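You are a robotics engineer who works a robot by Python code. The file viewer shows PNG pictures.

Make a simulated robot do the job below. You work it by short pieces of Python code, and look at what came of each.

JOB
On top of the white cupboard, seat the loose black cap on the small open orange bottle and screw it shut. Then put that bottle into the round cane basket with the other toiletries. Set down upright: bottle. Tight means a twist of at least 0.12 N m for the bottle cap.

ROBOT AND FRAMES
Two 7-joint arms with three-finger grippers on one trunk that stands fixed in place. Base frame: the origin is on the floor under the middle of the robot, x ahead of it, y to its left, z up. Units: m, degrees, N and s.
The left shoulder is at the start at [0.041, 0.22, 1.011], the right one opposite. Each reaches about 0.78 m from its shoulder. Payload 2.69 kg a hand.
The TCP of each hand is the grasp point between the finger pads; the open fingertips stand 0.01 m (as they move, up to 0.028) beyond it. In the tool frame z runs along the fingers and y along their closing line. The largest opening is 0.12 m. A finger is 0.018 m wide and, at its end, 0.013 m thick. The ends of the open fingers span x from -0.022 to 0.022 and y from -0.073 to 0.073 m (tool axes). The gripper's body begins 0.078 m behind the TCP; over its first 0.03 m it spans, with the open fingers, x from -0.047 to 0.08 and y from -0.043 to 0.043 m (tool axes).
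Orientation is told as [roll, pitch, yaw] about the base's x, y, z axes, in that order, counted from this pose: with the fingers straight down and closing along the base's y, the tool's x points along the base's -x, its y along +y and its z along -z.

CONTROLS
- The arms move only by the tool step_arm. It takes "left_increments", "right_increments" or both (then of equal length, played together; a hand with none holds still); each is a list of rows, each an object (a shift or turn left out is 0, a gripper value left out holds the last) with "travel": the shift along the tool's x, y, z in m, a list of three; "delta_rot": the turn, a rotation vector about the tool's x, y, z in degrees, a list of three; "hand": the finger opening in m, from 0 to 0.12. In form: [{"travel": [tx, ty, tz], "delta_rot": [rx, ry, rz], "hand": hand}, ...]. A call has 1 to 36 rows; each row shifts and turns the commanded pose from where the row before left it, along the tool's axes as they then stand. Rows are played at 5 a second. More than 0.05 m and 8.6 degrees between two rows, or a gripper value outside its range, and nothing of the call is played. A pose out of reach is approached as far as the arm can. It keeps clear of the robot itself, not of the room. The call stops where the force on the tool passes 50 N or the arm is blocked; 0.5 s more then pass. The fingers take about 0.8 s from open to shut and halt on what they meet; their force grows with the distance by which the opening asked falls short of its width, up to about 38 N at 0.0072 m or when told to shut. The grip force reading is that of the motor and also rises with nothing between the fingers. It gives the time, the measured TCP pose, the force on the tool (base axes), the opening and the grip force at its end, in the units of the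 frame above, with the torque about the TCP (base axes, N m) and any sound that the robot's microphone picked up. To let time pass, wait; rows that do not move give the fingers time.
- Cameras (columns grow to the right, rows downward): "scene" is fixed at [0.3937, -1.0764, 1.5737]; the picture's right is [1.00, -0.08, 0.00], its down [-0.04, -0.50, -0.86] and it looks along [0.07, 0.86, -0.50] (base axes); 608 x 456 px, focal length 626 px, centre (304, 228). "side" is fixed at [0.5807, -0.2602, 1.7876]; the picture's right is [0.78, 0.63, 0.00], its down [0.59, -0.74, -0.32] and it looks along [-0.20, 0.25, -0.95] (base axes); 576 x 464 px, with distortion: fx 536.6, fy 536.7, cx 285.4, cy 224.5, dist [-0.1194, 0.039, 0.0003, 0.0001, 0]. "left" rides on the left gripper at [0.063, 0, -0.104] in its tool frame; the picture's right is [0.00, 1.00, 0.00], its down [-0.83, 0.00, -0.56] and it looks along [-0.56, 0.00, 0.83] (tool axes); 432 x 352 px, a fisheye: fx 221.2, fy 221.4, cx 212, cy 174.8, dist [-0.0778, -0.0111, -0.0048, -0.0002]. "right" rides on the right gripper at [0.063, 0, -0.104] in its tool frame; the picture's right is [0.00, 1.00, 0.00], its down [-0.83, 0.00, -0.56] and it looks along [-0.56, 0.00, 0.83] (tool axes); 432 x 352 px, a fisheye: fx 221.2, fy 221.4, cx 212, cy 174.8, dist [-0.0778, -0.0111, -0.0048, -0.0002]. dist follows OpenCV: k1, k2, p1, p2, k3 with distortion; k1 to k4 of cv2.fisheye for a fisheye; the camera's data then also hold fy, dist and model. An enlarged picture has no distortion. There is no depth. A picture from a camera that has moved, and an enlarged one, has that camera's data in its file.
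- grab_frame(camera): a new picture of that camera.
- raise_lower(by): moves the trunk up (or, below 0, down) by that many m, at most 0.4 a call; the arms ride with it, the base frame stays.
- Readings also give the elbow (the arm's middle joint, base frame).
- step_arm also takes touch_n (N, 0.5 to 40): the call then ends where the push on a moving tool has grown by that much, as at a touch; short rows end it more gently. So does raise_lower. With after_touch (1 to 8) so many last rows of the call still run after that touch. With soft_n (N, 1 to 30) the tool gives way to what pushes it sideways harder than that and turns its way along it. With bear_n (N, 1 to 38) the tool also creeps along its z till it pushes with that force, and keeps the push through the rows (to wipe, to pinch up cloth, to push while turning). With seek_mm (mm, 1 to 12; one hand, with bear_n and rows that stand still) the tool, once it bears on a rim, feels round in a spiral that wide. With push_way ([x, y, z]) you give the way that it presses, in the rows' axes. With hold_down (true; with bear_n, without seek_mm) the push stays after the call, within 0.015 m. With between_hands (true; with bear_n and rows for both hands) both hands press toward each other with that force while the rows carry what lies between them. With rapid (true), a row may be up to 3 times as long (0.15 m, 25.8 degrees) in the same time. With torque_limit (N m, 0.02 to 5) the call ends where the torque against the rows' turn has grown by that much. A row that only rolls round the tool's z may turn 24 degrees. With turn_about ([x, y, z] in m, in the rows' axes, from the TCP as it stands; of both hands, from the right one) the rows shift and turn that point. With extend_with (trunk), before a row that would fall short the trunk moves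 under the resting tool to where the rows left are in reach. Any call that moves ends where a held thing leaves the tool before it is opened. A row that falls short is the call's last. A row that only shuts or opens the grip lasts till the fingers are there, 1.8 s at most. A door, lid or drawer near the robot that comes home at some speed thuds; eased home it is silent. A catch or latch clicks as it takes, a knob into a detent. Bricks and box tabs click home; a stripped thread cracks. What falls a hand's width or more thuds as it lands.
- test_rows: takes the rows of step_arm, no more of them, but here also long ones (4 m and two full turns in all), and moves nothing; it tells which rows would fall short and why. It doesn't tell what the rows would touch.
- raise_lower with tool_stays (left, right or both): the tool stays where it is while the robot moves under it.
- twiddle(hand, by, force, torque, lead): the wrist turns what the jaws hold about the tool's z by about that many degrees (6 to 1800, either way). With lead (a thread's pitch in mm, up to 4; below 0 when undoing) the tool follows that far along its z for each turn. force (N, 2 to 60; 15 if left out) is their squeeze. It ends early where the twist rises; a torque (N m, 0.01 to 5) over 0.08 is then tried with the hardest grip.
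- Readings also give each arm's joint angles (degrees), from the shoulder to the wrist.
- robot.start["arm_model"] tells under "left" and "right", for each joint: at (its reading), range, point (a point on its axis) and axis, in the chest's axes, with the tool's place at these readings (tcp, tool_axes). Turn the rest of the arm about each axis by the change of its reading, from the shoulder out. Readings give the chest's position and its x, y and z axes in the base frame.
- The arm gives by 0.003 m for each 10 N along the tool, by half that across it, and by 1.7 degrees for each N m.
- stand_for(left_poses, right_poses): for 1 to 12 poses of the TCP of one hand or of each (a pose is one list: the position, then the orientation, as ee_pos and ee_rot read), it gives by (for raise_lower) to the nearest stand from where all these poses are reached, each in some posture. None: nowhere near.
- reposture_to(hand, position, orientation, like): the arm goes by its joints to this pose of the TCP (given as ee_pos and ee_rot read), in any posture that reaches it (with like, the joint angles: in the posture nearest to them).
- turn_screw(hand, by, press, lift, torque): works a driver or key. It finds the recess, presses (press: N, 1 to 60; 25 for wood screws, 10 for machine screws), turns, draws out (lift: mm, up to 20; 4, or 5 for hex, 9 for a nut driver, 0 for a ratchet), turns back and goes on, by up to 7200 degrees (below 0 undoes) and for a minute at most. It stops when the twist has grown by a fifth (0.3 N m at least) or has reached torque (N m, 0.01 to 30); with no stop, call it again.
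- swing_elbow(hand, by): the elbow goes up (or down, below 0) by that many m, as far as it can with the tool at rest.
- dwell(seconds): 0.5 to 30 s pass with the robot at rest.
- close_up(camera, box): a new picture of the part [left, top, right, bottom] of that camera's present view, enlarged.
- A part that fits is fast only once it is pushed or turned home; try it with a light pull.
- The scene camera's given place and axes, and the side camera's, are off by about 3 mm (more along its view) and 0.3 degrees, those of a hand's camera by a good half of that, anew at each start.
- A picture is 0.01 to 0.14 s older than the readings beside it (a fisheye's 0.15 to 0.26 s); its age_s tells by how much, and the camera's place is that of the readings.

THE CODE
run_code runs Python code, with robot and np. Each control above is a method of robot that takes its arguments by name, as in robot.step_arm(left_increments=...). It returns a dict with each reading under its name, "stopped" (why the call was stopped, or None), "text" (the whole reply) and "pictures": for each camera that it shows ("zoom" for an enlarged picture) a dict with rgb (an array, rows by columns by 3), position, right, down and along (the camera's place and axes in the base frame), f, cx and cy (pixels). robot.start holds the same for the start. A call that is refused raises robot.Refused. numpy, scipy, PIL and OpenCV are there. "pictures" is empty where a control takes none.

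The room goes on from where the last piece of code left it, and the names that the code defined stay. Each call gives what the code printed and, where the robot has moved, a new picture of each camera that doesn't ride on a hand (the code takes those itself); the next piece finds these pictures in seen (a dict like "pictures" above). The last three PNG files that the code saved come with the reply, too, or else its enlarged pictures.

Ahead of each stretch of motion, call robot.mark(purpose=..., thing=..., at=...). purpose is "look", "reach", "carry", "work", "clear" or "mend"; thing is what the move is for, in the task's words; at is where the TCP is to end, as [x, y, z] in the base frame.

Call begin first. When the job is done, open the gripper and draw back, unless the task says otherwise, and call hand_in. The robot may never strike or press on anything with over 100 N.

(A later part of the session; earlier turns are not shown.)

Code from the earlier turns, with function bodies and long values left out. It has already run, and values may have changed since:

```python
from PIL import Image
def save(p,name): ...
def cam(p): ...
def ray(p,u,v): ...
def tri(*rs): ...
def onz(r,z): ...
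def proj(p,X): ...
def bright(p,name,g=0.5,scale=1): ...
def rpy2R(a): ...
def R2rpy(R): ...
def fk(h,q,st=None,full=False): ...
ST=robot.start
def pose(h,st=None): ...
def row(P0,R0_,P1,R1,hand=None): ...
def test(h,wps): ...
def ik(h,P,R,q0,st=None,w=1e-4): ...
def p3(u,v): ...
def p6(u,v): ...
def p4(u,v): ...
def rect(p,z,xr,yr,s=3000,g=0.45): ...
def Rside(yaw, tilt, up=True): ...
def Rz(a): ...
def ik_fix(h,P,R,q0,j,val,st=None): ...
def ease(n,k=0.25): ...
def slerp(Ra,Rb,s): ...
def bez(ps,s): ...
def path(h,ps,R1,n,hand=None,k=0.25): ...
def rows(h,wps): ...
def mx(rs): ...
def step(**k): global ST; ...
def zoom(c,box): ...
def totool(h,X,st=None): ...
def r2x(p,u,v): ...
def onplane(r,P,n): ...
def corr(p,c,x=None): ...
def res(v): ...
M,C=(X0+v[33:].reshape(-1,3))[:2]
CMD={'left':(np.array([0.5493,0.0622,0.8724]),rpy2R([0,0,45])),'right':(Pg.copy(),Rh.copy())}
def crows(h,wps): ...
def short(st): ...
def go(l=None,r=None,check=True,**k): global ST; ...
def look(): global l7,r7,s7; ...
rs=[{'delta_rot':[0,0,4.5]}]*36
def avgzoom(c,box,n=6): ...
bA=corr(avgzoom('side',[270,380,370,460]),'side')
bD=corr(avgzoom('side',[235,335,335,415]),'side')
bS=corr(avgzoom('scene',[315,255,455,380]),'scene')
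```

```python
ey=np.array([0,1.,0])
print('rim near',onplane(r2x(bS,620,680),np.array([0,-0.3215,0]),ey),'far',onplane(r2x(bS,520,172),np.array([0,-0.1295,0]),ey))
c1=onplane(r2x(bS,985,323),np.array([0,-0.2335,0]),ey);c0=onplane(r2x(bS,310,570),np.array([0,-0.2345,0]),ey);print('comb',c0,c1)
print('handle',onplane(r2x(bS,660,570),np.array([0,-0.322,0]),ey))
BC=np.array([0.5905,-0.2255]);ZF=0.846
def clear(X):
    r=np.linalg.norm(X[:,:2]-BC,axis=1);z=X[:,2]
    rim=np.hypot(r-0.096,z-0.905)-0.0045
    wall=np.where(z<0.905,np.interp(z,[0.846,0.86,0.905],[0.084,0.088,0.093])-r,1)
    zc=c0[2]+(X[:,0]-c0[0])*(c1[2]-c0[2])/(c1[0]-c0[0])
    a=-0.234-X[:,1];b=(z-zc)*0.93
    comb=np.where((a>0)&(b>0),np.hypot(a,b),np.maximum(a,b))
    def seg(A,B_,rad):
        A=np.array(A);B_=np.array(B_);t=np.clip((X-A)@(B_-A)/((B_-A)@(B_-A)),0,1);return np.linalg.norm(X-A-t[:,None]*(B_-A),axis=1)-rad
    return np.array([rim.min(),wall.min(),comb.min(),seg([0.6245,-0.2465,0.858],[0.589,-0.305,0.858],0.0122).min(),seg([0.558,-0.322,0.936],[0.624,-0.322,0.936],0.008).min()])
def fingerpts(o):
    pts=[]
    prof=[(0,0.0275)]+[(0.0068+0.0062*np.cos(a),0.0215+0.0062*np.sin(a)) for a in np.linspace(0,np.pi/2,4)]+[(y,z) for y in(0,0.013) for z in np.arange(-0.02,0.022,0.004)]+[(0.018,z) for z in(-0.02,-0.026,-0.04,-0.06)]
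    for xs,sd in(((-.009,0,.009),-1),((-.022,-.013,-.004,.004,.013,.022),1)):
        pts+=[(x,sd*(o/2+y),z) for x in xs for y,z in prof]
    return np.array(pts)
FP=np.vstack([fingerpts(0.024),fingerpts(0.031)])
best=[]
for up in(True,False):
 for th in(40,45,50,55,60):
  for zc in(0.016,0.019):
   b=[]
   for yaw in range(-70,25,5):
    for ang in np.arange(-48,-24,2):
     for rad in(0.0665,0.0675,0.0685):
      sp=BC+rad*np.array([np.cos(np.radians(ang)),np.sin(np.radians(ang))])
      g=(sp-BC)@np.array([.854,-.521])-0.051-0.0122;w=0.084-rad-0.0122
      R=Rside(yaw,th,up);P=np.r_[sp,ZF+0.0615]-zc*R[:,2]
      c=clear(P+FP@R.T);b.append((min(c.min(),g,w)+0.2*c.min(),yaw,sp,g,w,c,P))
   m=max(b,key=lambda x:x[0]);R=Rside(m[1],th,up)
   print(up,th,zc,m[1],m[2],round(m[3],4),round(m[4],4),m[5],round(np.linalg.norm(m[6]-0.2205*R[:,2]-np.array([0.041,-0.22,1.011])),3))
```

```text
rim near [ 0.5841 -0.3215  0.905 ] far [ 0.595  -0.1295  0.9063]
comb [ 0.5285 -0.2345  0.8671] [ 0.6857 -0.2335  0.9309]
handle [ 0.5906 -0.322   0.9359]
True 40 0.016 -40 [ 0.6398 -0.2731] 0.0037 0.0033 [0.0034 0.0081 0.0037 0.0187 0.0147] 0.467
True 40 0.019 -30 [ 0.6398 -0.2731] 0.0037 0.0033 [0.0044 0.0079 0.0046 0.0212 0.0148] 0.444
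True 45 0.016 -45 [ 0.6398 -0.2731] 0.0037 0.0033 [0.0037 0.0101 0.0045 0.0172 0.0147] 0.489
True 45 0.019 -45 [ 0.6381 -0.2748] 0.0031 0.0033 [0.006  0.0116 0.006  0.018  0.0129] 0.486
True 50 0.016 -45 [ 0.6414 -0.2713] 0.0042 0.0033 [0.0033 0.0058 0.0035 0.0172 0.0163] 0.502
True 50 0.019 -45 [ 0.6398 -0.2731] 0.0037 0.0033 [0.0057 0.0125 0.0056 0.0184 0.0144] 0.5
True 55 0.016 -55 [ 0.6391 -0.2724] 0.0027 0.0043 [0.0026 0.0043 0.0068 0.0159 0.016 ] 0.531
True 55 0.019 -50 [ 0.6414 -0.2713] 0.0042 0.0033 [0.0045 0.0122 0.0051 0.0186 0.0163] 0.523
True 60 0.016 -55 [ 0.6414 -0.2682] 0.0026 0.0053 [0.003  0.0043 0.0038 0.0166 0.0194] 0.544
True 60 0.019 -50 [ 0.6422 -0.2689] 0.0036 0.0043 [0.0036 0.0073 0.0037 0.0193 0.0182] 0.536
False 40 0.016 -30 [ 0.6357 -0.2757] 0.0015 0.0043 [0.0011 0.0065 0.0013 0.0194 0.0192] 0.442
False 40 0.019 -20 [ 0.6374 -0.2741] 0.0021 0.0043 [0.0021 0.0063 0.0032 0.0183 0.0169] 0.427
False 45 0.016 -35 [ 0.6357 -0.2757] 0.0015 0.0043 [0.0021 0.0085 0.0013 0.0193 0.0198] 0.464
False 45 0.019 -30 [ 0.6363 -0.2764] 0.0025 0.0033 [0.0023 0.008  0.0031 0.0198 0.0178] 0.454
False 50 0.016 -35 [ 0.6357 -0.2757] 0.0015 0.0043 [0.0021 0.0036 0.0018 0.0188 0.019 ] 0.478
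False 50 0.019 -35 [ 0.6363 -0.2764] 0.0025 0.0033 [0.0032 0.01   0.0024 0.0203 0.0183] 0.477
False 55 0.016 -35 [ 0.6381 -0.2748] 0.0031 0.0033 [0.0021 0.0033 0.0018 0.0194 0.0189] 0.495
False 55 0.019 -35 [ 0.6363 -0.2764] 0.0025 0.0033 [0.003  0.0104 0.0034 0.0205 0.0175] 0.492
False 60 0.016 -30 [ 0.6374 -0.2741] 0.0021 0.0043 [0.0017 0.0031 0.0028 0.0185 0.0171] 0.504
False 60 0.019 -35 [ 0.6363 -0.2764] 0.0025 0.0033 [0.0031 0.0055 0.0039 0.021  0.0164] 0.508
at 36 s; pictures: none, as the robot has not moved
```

```python
CMD['left']=pose('left');print(CMD['right'],pose('right'))
TH=45;ZC=0.0178
q7=corr(r7,'right');Pr,Rr=pose('right')
print('bottle by right cam',onplane(r2x(q7,450,520),M,Rr[:,2]))
print('cap top by scene',onplane(ray(corr(s7,'scene'),466/1.5,272/1.5),np.array([0,0.033,0]),ey))
BOT=np.array([0.5092,0.0334,0.9018])
Rp=Rside(25,TH);Pp=BOT-ZC*Rp[:,2]
Rq=Rside(-43,TH);SP=np.array([0.6398,-0.2724]);Pq=np.r_[SP,ZF+0.0618]-ZC*Rq[:,2]
print(clear(Pq+FP@Rq.T))
w=[(Pr+(Pp-Pr)*s,slerp(Rr,Rp,s)) for s in ease(8)]
w+=[(bez([Pp,Pp+[0,0,0.13],Pp+[0.01,-0.05,0.15],Pq+[-0.03,0.06,0.15],Pq+[0,0,0.13],Pq+[0,0,0.085]],s),slerp(Rp,Rq,s)) for s in ease(18)]
w+=[(Pq+[0,0,0.085*(1-s)],Rq) for s in ease(6)]
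q=np.array(ST['right_joint angles'])
for P,R in w:
    q,e1,e2=ik('right',P,R,q,ST,w=1e-2);print(P+ZC*R[:,2]-[0,0,0.0618],q.round(0),round(e1,4))
print(test('right',w)['text'])
```

```text
(array([0.502 , 0.0306, 0.8675]), array([[ 0.    ,  0.4226,  0.9063],
       [ 0.    , -0.9063,  0.4226],
       [ 1.    ,  0.    , -0.    ]])) (array([0.5026, 0.03  , 0.8657]), array([[-0.0003,  0.4131,  0.9107],
       [ 0.0035, -0.9107,  0.4131],
       [ 1.    ,  0.0033, -0.0012]]))
bottle by right cam [0.5089 0.0339 0.8897]
cap top by scene [0.5096 0.033  0.9105]
[0.0055 0.0113 0.004  0.0182 0.0151]
[0.5185 0.0372 0.806 ] [118.  17.  55. 119. -15.  79. 122.] 0.0
[0.5177 0.0369 0.8107] [123.  19.  57. 122.  -5.  75. 119.] 0.0
[0.5165 0.0365 0.816 ] [128.  19.  59. 123.   6.  69. 116.] 0.0
[0.5151 0.0359 0.8214] [133.  20.  61. 122.  19.  63. 111.] 0.0
[0.5136 0.0352 0.8269] [138.  19.  62. 120.  33.  58. 105.] 0.0
[0.5118 0.0345 0.8325] [142.  19.  63. 116.  48.  53.  97.] 0.0
[0.51   0.0338 0.8377] [144.  18.  64. 112.  62.  50.  86.] 0.0
[0.5092 0.0334 0.84  ] [145.  17.  65. 110.  68.  50.  81.] 0.0
[0.5093 0.033  0.8512] [146.  17.  66. 109.  71.  51.  81.] 0.0
[0.5098 0.0313 0.8701] [148.  17.  67. 108.  74.  54.  80.] 0.0
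[0.5113 0.0266 0.8941] [151.  16.  69. 106.  79.  57.  80.] 0.0
[0.515  0.0158 0.9198] [153.  16.  70. 103.  83.  60.  79.] 0.0
[ 0.5214 -0.0017  0.9413] [155.  17.  70. 101.  86.  64.  78.] 0.0
[ 0.5306 -0.0248  0.9572] [157.  18.  70.  98.  88.  67.  78.] 0.0
[ 0.5422 -0.0525  0.9685] [158.  19.  69.  96.  89.  69.  77.] 0.0
[ 0.5557 -0.0837  0.9759] [158.  21.  67.  94.  89.  71.  76.] 0.0
[ 0.5704 -0.1167  0.98  ] [158.  22.  66.  91.  89.  72.  75.] 0.0
[ 0.5854 -0.15    0.9812] [157.  24.  64.  88.  88.  73.  75.] 0.0
[ 0.6    -0.1817  0.9797] [156.  24.  62.  84.  87.  74.  74.] 0.0
[ 0.6132 -0.2105  0.9757] [155.  24.  60.  80.  87.  74.  74.] 0.0
[ 0.6243 -0.2347  0.9694] [153.  24.  59.  76.  86.  75.  75.] 0.0
[ 0.6327 -0.2533  0.9608] [152.  23.  57.  72.  85.  76.  76.] 0.0
[ 0.6376 -0.265   0.9507] [150.  22.  56.  69.  85.  76.  79.] 0.0
[ 0.6395 -0.2702  0.9417] [148.  20.  55.  67.  85.  77.  81.] 0.0
[ 0.6399 -0.272   0.9349] [148.  19.  55.  66.  85.  78.  83.] 0.0
[ 0.6398 -0.2724  0.931 ] [147.  19.  54.  65.  85.  79.  84.] 0.0
[ 0.6398 -0.2724  0.9227] [147.  19.  54.  67.  84.  78.  85.] 0.0
[ 0.6398 -0.2724  0.9056] [145.  20.  53.  69.  83.  77.  87.] 0.0
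[ 0.6398 -0.2724  0.8885] [144.  20.  53.  70.  82.  76.  90.] 0.0
[ 0.6398 -0.2724  0.8714] [143.  20.  52.  72.  80.  75.  92.] 0.0
[ 0.6398 -0.2724  0.8543] [142.  20.  51.  73.  79.  73.  94.] 0.0
[ 0.6398 -0.2724  0.846 ] [141.  20.  51.  73.  79.  73.  95.] 0.0
right hand would fall short: row 11, 12, 13, 14, 15, 16, 17, 18, 19, 20, 21, 22, 23 (row 11: the arm would meet the other arm; short by 0.012 m and 2.0 degrees; another posture of the arm reaches the last pose; with extend_with the robot looks for a place from which the rows are in reach)
at 36 s; pictures: scene, side
```

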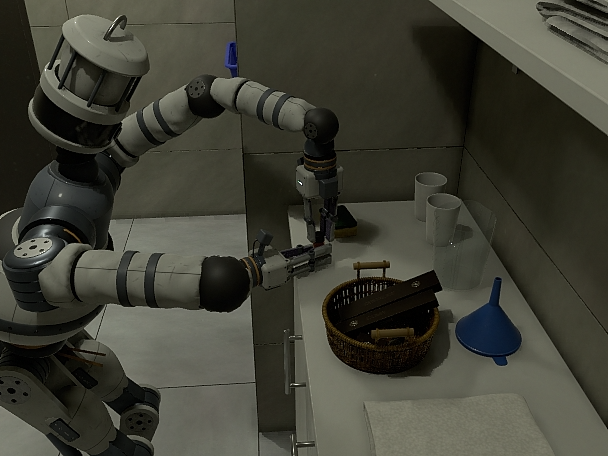

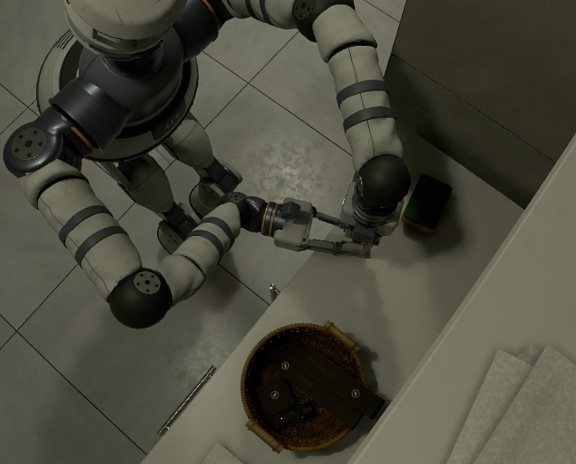

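```python
BOT=np.array([0.5090,0.0338,0.9022]);Pp=BOT-ZC*Rp[:,2]
Pl0,Rl0=CMD['left'];Ple=np.array([0.42,0.15,1.05]);Rle=rpy2R([0,0,-35])
Pr0,Rr0=CMD['right']
wl=[(Pl0,Rl0,0.05)]+[(bez([Pl0,Pl0+[0,0,0.04],Pl0+[-0.01,0.015,0.065],Ple],s),slerp(Rl0,Rle,s**2),0.05) for s in ease(12)]
wl+=[wl[-1]]*4
wr=[(Pr0,Rr0,None)]*3+[(Pr0,Rr0,0.046)]*5+[(Pr0+(Pp-Pr0)*s,slerp(Rr0,Rp,s),0.046) for s in ease(9)]
print(len(wl),len(wr),mx(crows('left',wl)),mx(crows('right',wr)))
robot.mark(purpose='clear',thing='black cap',at=[float(x) for x in Ple])
print(robot.test_rows(left_increments=crows('left',wl),right_increments=crows('right',wr))['text'])
wl1=wl[:13];wr1=[(Pr0,Rr0,None)]*8+[(Pr0,Rr0,0.046)]*5
if go(wl1,wr1):
    robot.mark(purpose='reach',thing='orange bottle',at=[float(x) for x in Pp])
    if ST['right_opening']>0.04 and not ST['stopped']: go(r=wr[8:])
    r8=zoom('right',[142,90,282,230]);s8=zoom('scene',[278,210,358,270]);d8=zoom('side',[315,200,395,264])
    bright(r8,'a.png',0.6,2);bright(s8,'b.png',0.6,2);bright(d8,'c.png',0.6,2)
```

```text
17 17 (np.float64(0.03312691940806038), np.float64(5.776406275305541)) (np.float64(0.006443979497898246), np.float64(6.099397590361449))
every row is in reach
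clock: 39.9
left_ee_pos: [0.4172, 0.1511, 1.0485]
left_ee_rot: [0.1, -0.2, -34.9]
left_ft_force: [0.4, 1.1, 0.2]
left_torque: [-0.03, 0.02, 0.01]
left_opening: 0.0501
left_grasp_force: 0.1
left_joint angles: [165.8, 25.4, 57.8, 82.0, -43.2, -94.7, 9.5]
left_elbow: [0.2133, 0.3237, 1.2264]
right_ee_pos: [0.5027, 0.0298, 0.8657]
right_ee_rot: [82.6, 89.9, -72.8]
right_ft_force: [0.9, 0.0, 0.2]
right_torque: [0.01, -0.03, -0.01]
right_opening: 0.0457
right_grasp_force: 0.0
right_joint angles: [116.4, 17.1, 53.4, 118.0, -19.7, 80.6, 123.3]
right_elbow: [0.3259, -0.2824, 1.0183]
left joints allow a turn about the tool's z of: [190.0, -160.0]
right joints allow a turn about the tool's z of: [150.0, -130.0]
trunk travel left (down, up): [-0.378, 0.06]
chest position: [0.0223, 0.0006, 1.0196]
chest axes: [[0.9305, 0.0001, -0.3664], [0.0, 1.0, 0.0001], [0.3664, -0.0001, 0.9305]]
clock: 42.1
left_ee_pos: [0.4173, 0.1511, 1.0481]
left_ee_rot: [0.1, 0.0, -35.0]
left_ft_force: [-0.4, 1.3, 0.5]
left_torque: [-0.02, 0.01, 0.04]
left_opening: 0.0501
left_grasp_force: 0.0
left_joint angles: [165.7, 25.3, 57.7, 81.8, -43.1, -94.9, 9.3]
left_elbow: [0.2114, 0.3222, 1.2229]
right_ee_pos: [0.4975, 0.0278, 0.9142]
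right_ee_rot: [0.2, 45.2, -155.0]
right_ft_force: [0.3, 0.2, -0.3]
right_torque: [-0.01, -0.01, -0.01]
right_opening: 0.0457
right_grasp_force: 0.1
right_joint angles: [146.7, 16.6, 62.6, 109.9, 68.4, 48.3, 82.8]
right_elbow: [0.2823, -0.2809, 1.1632]
right joints allow a turn about the tool's z of: [150.0, -270.0]
trunk travel left (down, up): [-0.378, 0.06]
chest position: [0.0223, 0.0007, 1.0195]
chest axes: [[0.9304, 0.0, -0.3666], [0.0, 1.0, 0.0], [0.3666, 0.0, 0.9304]]
at 42 s; pictures: scene, side, a.png, b.png, c.png
```

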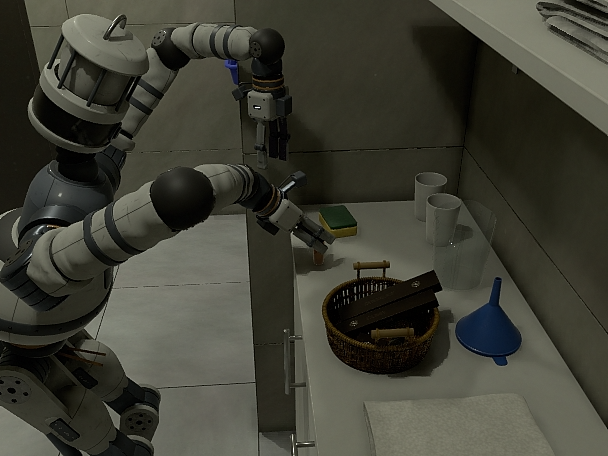

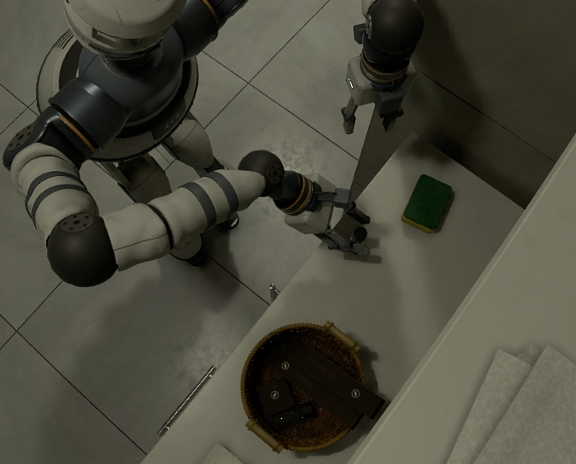

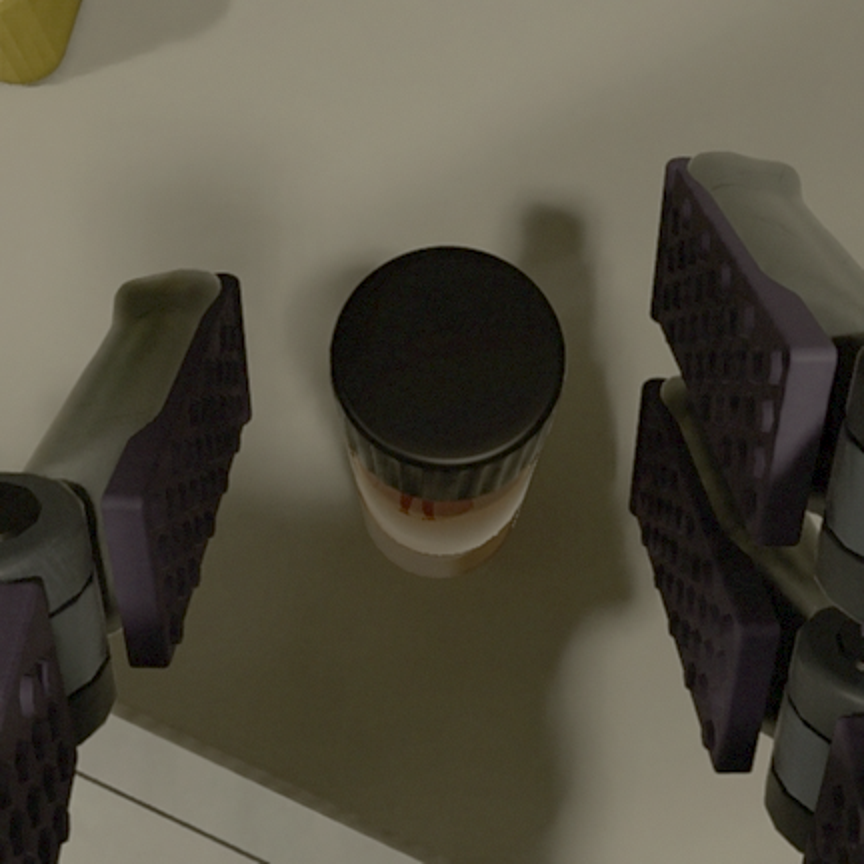

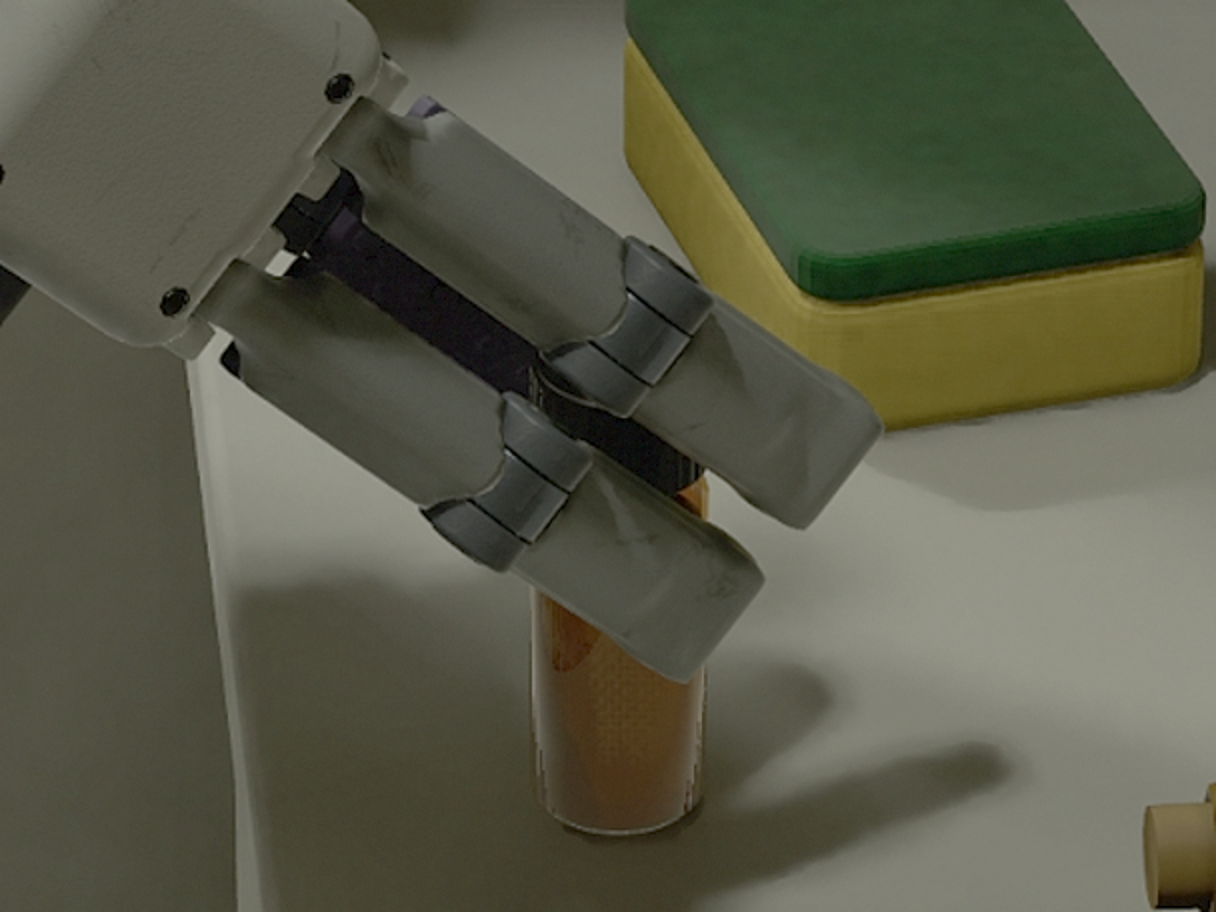

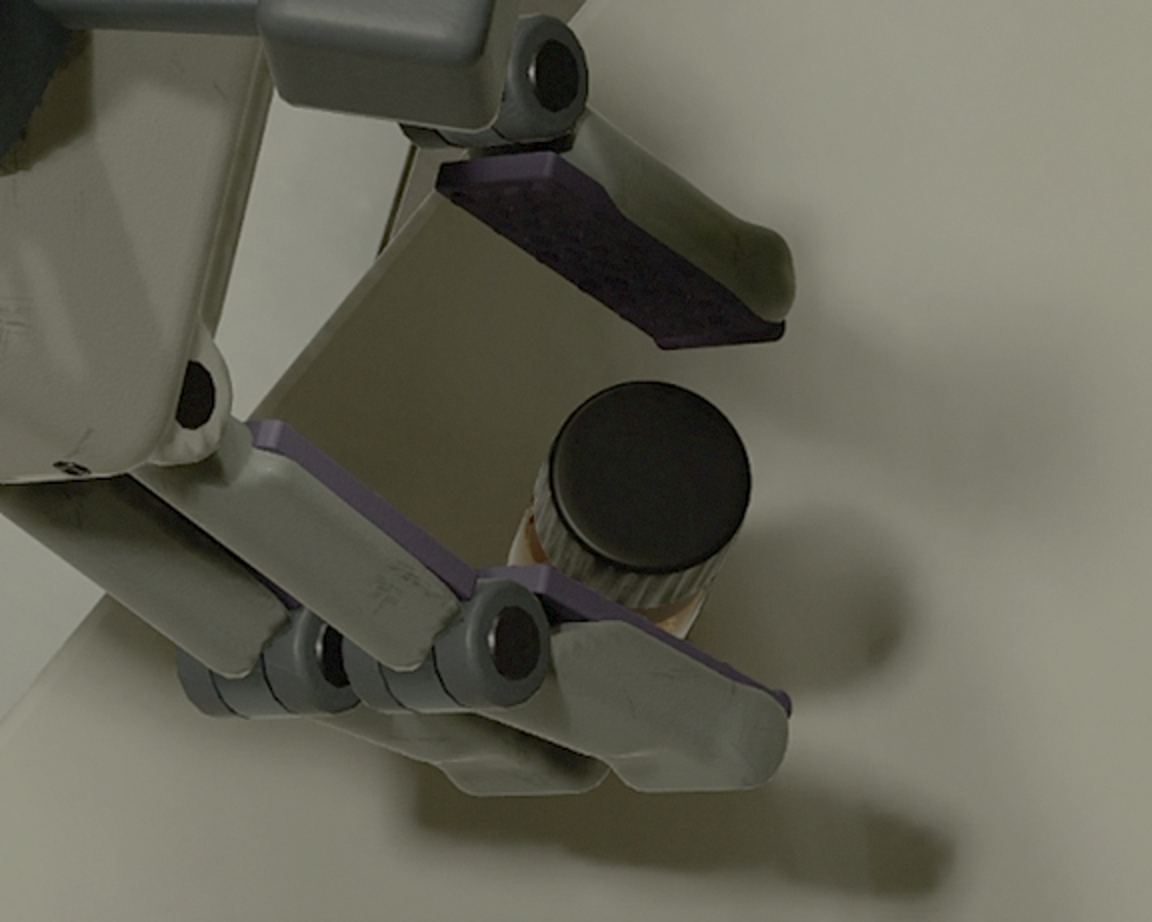

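```python
T=onz(r2x(corr(r8,'right'),448,358),0.9097);print(T,totool('right',T))
print(onz(r2x(corr(d8,'side'),650,477),0.9097))
go(r=[(Pp,Rp,0.029),(Pp,Rp,0.019)])
S9=ST
r9=zoom('right',[142,90,282,230]);s9=zoom('scene',[278,210,358,270]);d9=zoom('side',[315,200,395,264])
bright(r9,'a.png',0.6,2);bright(s9,'b.png',0.6,2);bright(d9,'c.png',0.6,2)
```

```text
[0.51   0.0326 0.9097] [0.0062 0.0009 0.0126]
[0.5096 0.0328 0.9097]
clock: 43.3
left_ee_pos: [0.4173, 0.151, 1.0482]
left_ee_rot: [0.1, 0.0, -35.0]
left_ft_force: [-0.1, -0.1, 0.3]
left_mean force: [-0.05, -0.26, 0.16]
left_torque: [0.04, 0.01, 0.0]
left_opening: 0.0501
left_grasp_force: 0.0
left_joint angles: [165.7, 25.3, 57.7, 81.8, -43.1, -94.9, 9.3]
left_elbow: [0.2114, 0.3222, 1.2229]
right_ee_pos: [0.4977, 0.0263, 0.9152]
right_ee_rot: [0.2, 45.3, -155.5]
right_ft_force: [0.7, 0.1, 0.0]
right_mean force: [0.14, 0.13, 0.05]
right_torque: [0.01, 0.0, 0.01]
right_opening: 0.0239
right_grasp_force: 22.3
right_joint angles: [146.8, 16.6, 62.6, 110.0, 68.4, 48.7, 83.3]
right_elbow: [0.2858, -0.2812, 1.1669]
right joints allow a turn about the tool's z of: [150.0, -270.0]
trunk travel left (down, up): [-0.378, 0.06]
chest position: [0.0223, 0.0007, 1.0195]
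chest axes: [[0.9304, 0.0, -0.3666], [0.0, 1.0, 0.0], [0.3666, 0.0, 0.9304]]
at 43 s; pictures: scene, side, a.png, b.png, c.png
```

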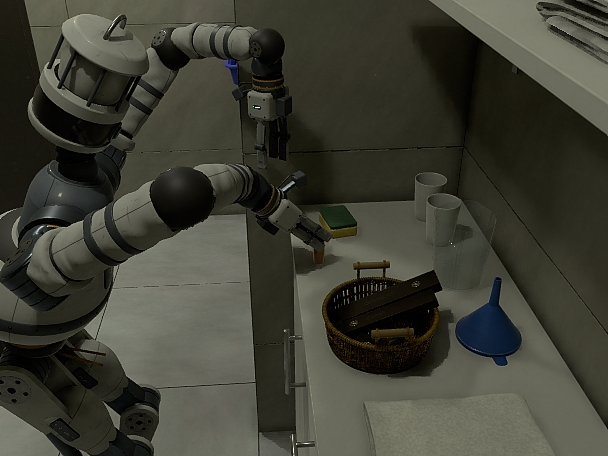

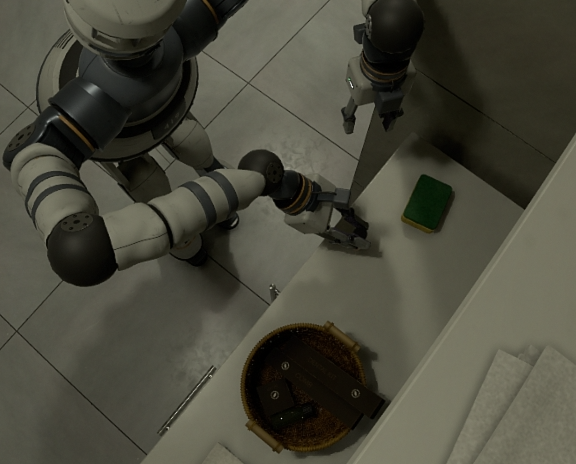

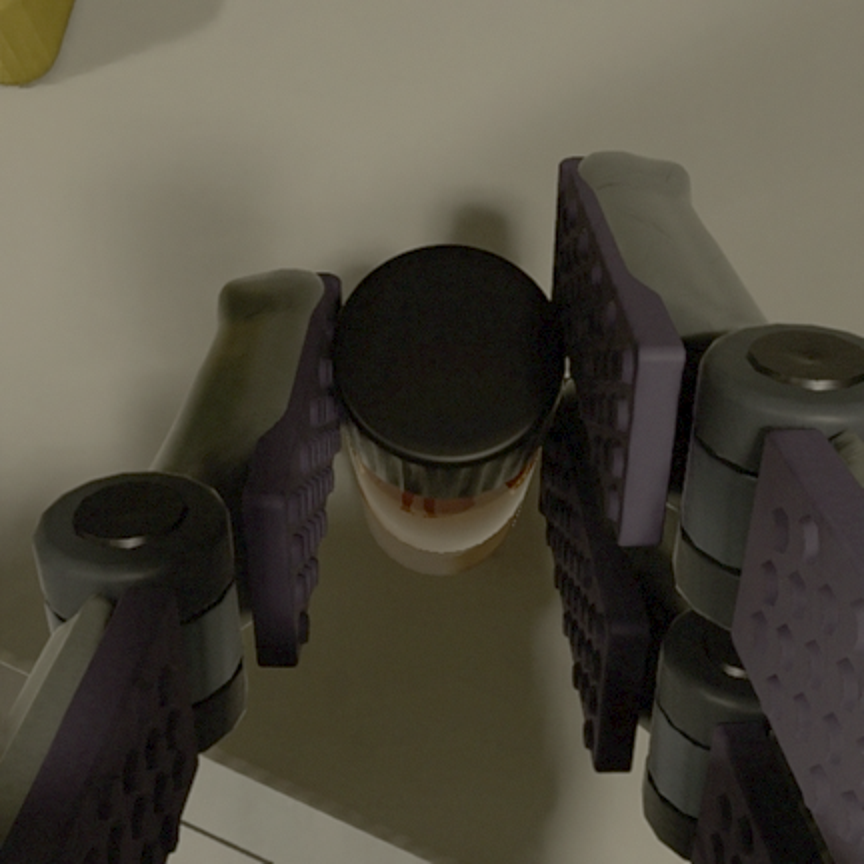

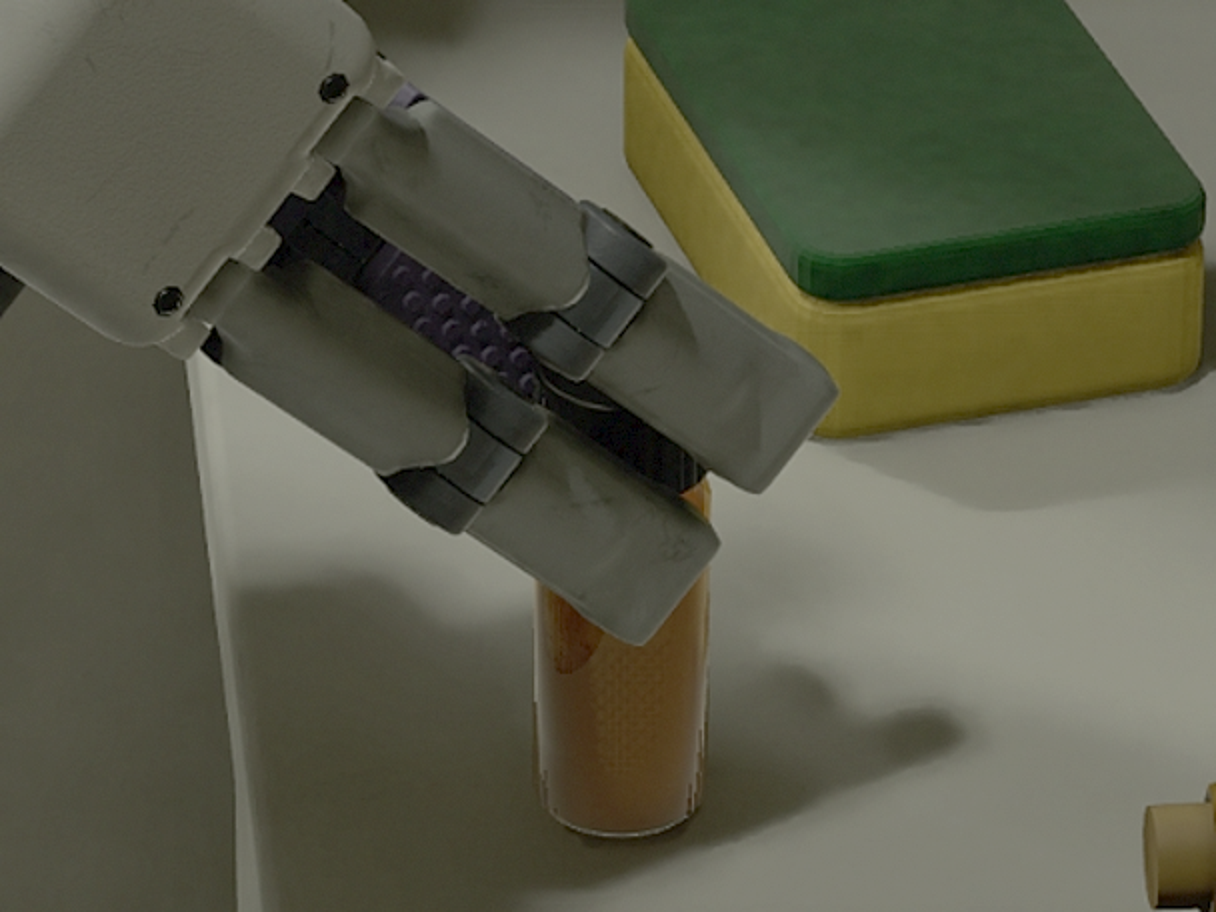

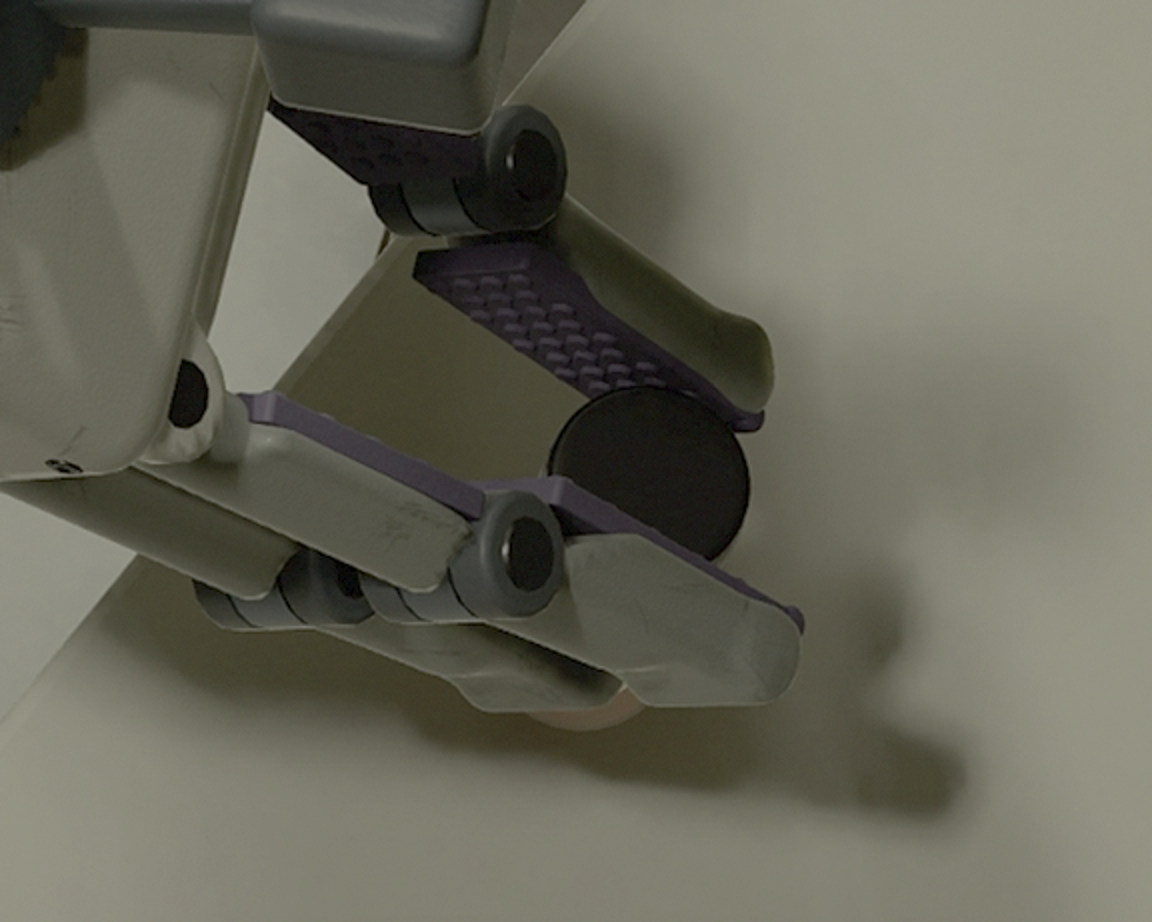

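```python
Pq=np.r_[SP,ZF+0.0622]-ZC*Rq[:,2]-0.0007*Rside(-43,0)[:,2]
w=[(bez([Pp,Pp+[0,0,0.12],Pp+[0.01,-0.05,0.145],Pq+[-0.03,0.06,0.145],Pq+[0,0,0.13],Pq+[0,0,0.07]],s),slerp(Rp,Rq,s)) for s in ease(18)]
print(mx(crows('right',w)));print(np.array([p+ZC*R[:,2]-[0,0,0.0622] for p,R in w]))
robot.mark(purpose='carry',thing='orange bottle',at=[float(x) for x in Pq])
def lookb():
    global rA,sA,dA
    rA=avgzoom('right',[142,90,282,230],3);sA=avgzoom('scene',[355,255,475,345],3);dA=avgzoom('side',[270,380,370,460],3)
    bright(rA,'a.png',0.45,2);bright(sA,'b.png',0.5,2)
    Image.fromarray(rect(corr(dA,'side'),0.846,(0.57,0.71),(-0.34,-0.19),6000)).save('c.png')
if go(r=w): lookb()
```

```text
(np.float64(0.03569542628539334), np.float64(4.608433734939765))
[[ 0.5091  0.0334  0.8503]
 [ 0.5096  0.0317  0.8679]
 [ 0.5111  0.027   0.8905]
 [ 0.5147  0.0162  0.9149]
 [ 0.5212 -0.0013  0.9356]
 [ 0.5304 -0.0243  0.9513]
 [ 0.5419 -0.0521  0.9628]
 [ 0.5554 -0.0832  0.9705]
 [ 0.57   -0.1163  0.9749]
 [ 0.585  -0.1495  0.9763]
 [ 0.5996 -0.1813  0.9749]
 [ 0.6128 -0.21    0.9707]
 [ 0.6238 -0.2342  0.9636]
 [ 0.6322 -0.2528  0.9536]
 [ 0.6371 -0.2646  0.9414]
 [ 0.639  -0.2698  0.93  ]
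 [ 0.6394 -0.2715  0.9212]
 [ 0.6393 -0.2719  0.916 ]]
clock: 47.4
left_ee_pos: [0.4173, 0.151, 1.0483]
left_ee_rot: [0.1, 0.0, -35.0]
left_ft_force: [0.3, -0.2, -0.1]
left_torque: [0.01, 0.02, 0.02]
left_opening: 0.0501
left_grasp_force: 0.0
left_joint angles: [165.8, 25.2, 57.7, 81.7, -43.1, -95.0, 9.3]
left_elbow: [0.2114, 0.3222, 1.2229]
right_ee_pos: [0.6278, -0.2628, 0.9919]
right_ee_rot: [0.2, 45.2, 136.7]
right_ft_force: [0.0, -0.8, -0.3]
right_torque: [-0.01, 0.01, 0.02]
right_opening: 0.0239
right_grasp_force: 22.3
right_joint angles: [144.7, 20.4, 57.3, 67.9, 80.6, 80.0, 86.3]
right_elbow: [0.2851, -0.2976, 1.1521]
right joints allow a turn about the tool's z of: [90.0, -250.0]
trunk travel left (down, up): [-0.378, 0.06]
chest position: [0.0228, 0.0006, 1.0159]
chest axes: [[0.9299, 0.0, -0.3679], [0.0, 1.0, 0.0], [0.3679, 0.0, 0.9299]]
at 47 s; pictures: scene, side, a.png, b.png, c.png
```

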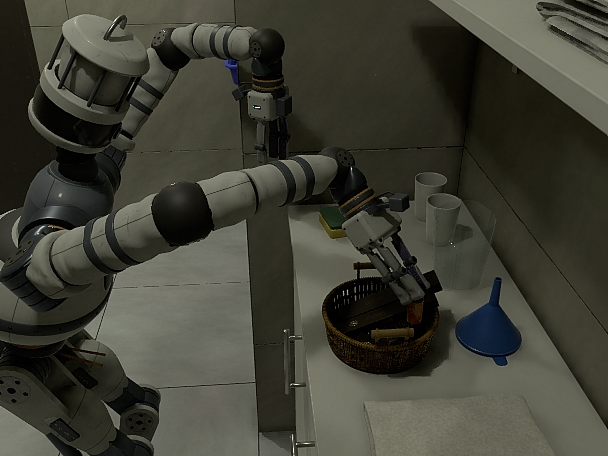

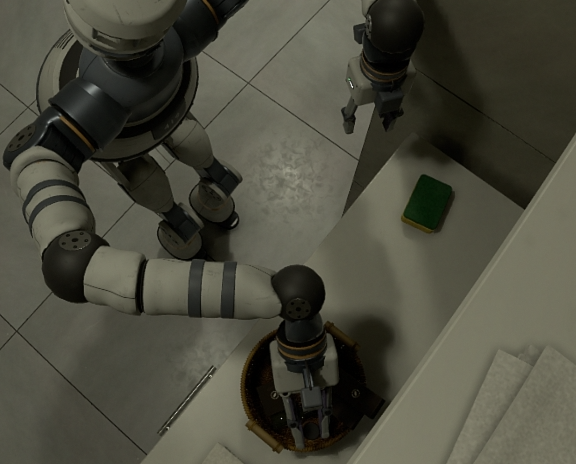

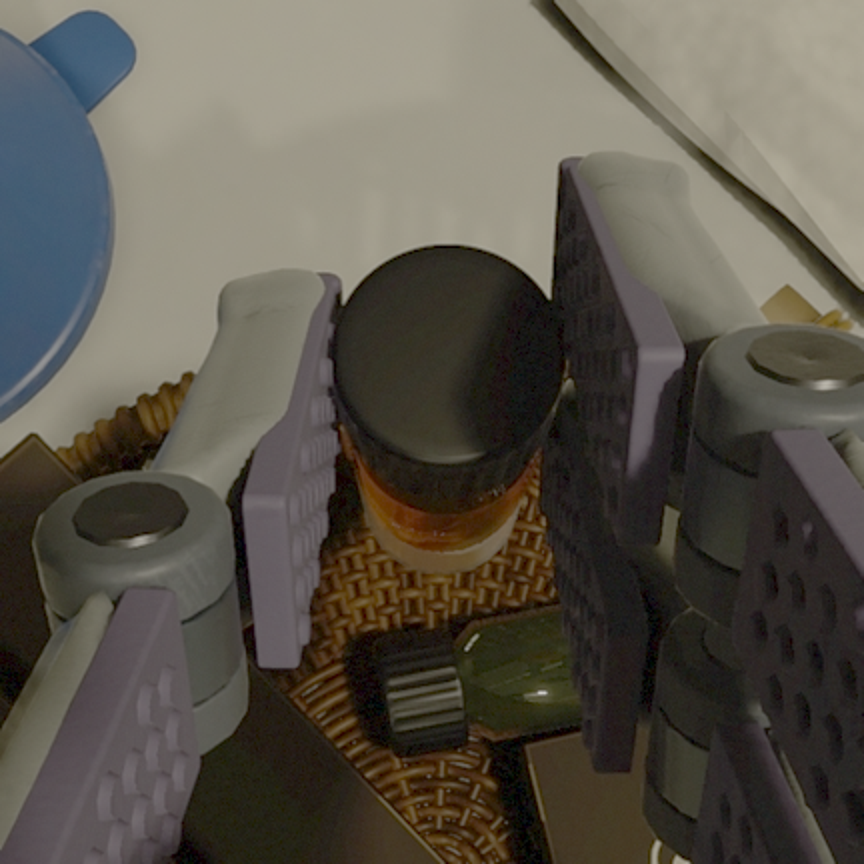

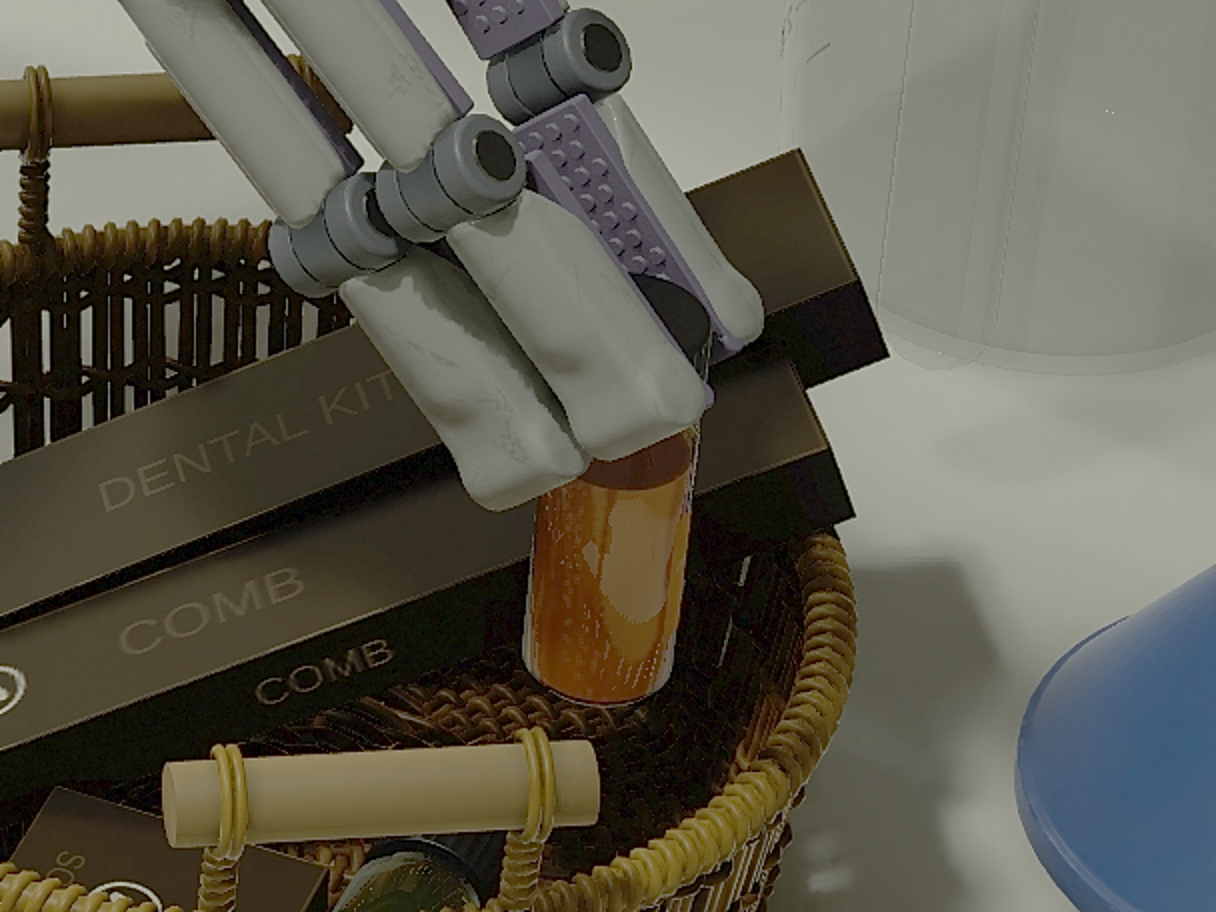

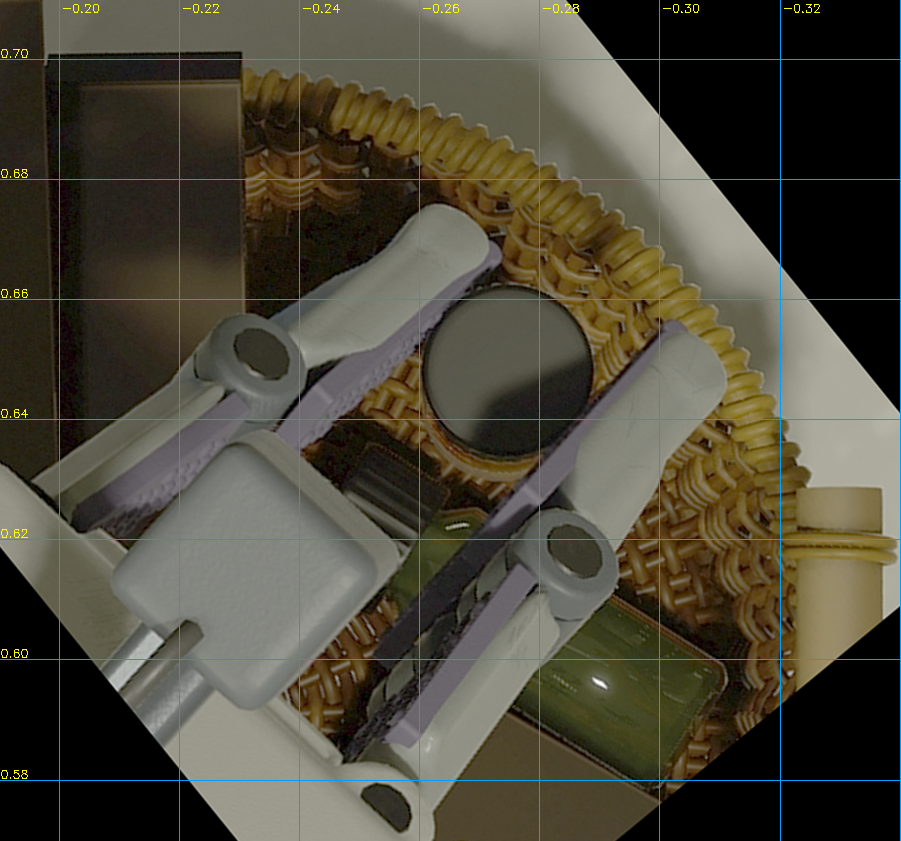

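```python
P0=CMD['right'][0];d=np.array([0.002,0.0004,0])
zs=[0.005*i for i in range(1,13)]+[0.063,0.066,0.068,0.070,0.072,0.074,0.076]
w=[(P0+d*min(1,z/0.015)-[0,0,z],Rq) for z in zs]
if go(r=w,touch_n=2.5): lookb()
```

```text
clock: 51.6
left_ee_pos: [0.4172, 0.1511, 1.0481]
left_ee_rot: [0.1, 0.0, -35.0]
left_ft_force: [0.3, 0.1, -1.1]
left_torque: [-0.03, 0.0, 0.01]
left_opening: 0.0501
left_grasp_force: 0.1
left_joint angles: [165.8, 25.3, 57.7, 81.7, -43.0, -95.0, 9.3]
left_elbow: [0.2114, 0.3222, 1.2229]
right_ee_pos: [0.6278, -0.2642, 0.9216]
right_ee_rot: [0.1, 45.3, 136.7]
right_ft_force: [-0.2, 0.8, -0.4]
right_torque: [0.03, -0.01, -0.02]
right_opening: 0.0239
right_grasp_force: 22.1
right_joint angles: [139.2, 21.8, 54.3, 73.7, 75.6, 75.2, 95.1]
right_elbow: [0.2966, -0.3083, 1.1272]
right joints allow a turn about the tool's z of: [80.0, -260.0]
trunk travel left (down, up): [-0.378, 0.06]
chest position: [0.0228, 0.0006, 1.0158]
chest axes: [[0.9298, 0.0, -0.368], [0.0, 1.0, 0.0], [0.368, 0.0, 0.9298]]
stopped in row 19 (right hand): the force on the tool changed by as much as was asked; the commanded pose now lies on the row's line, as far along as the tool got
at 52 s; pictures: scene, side, a.png, b.png, c.png
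```

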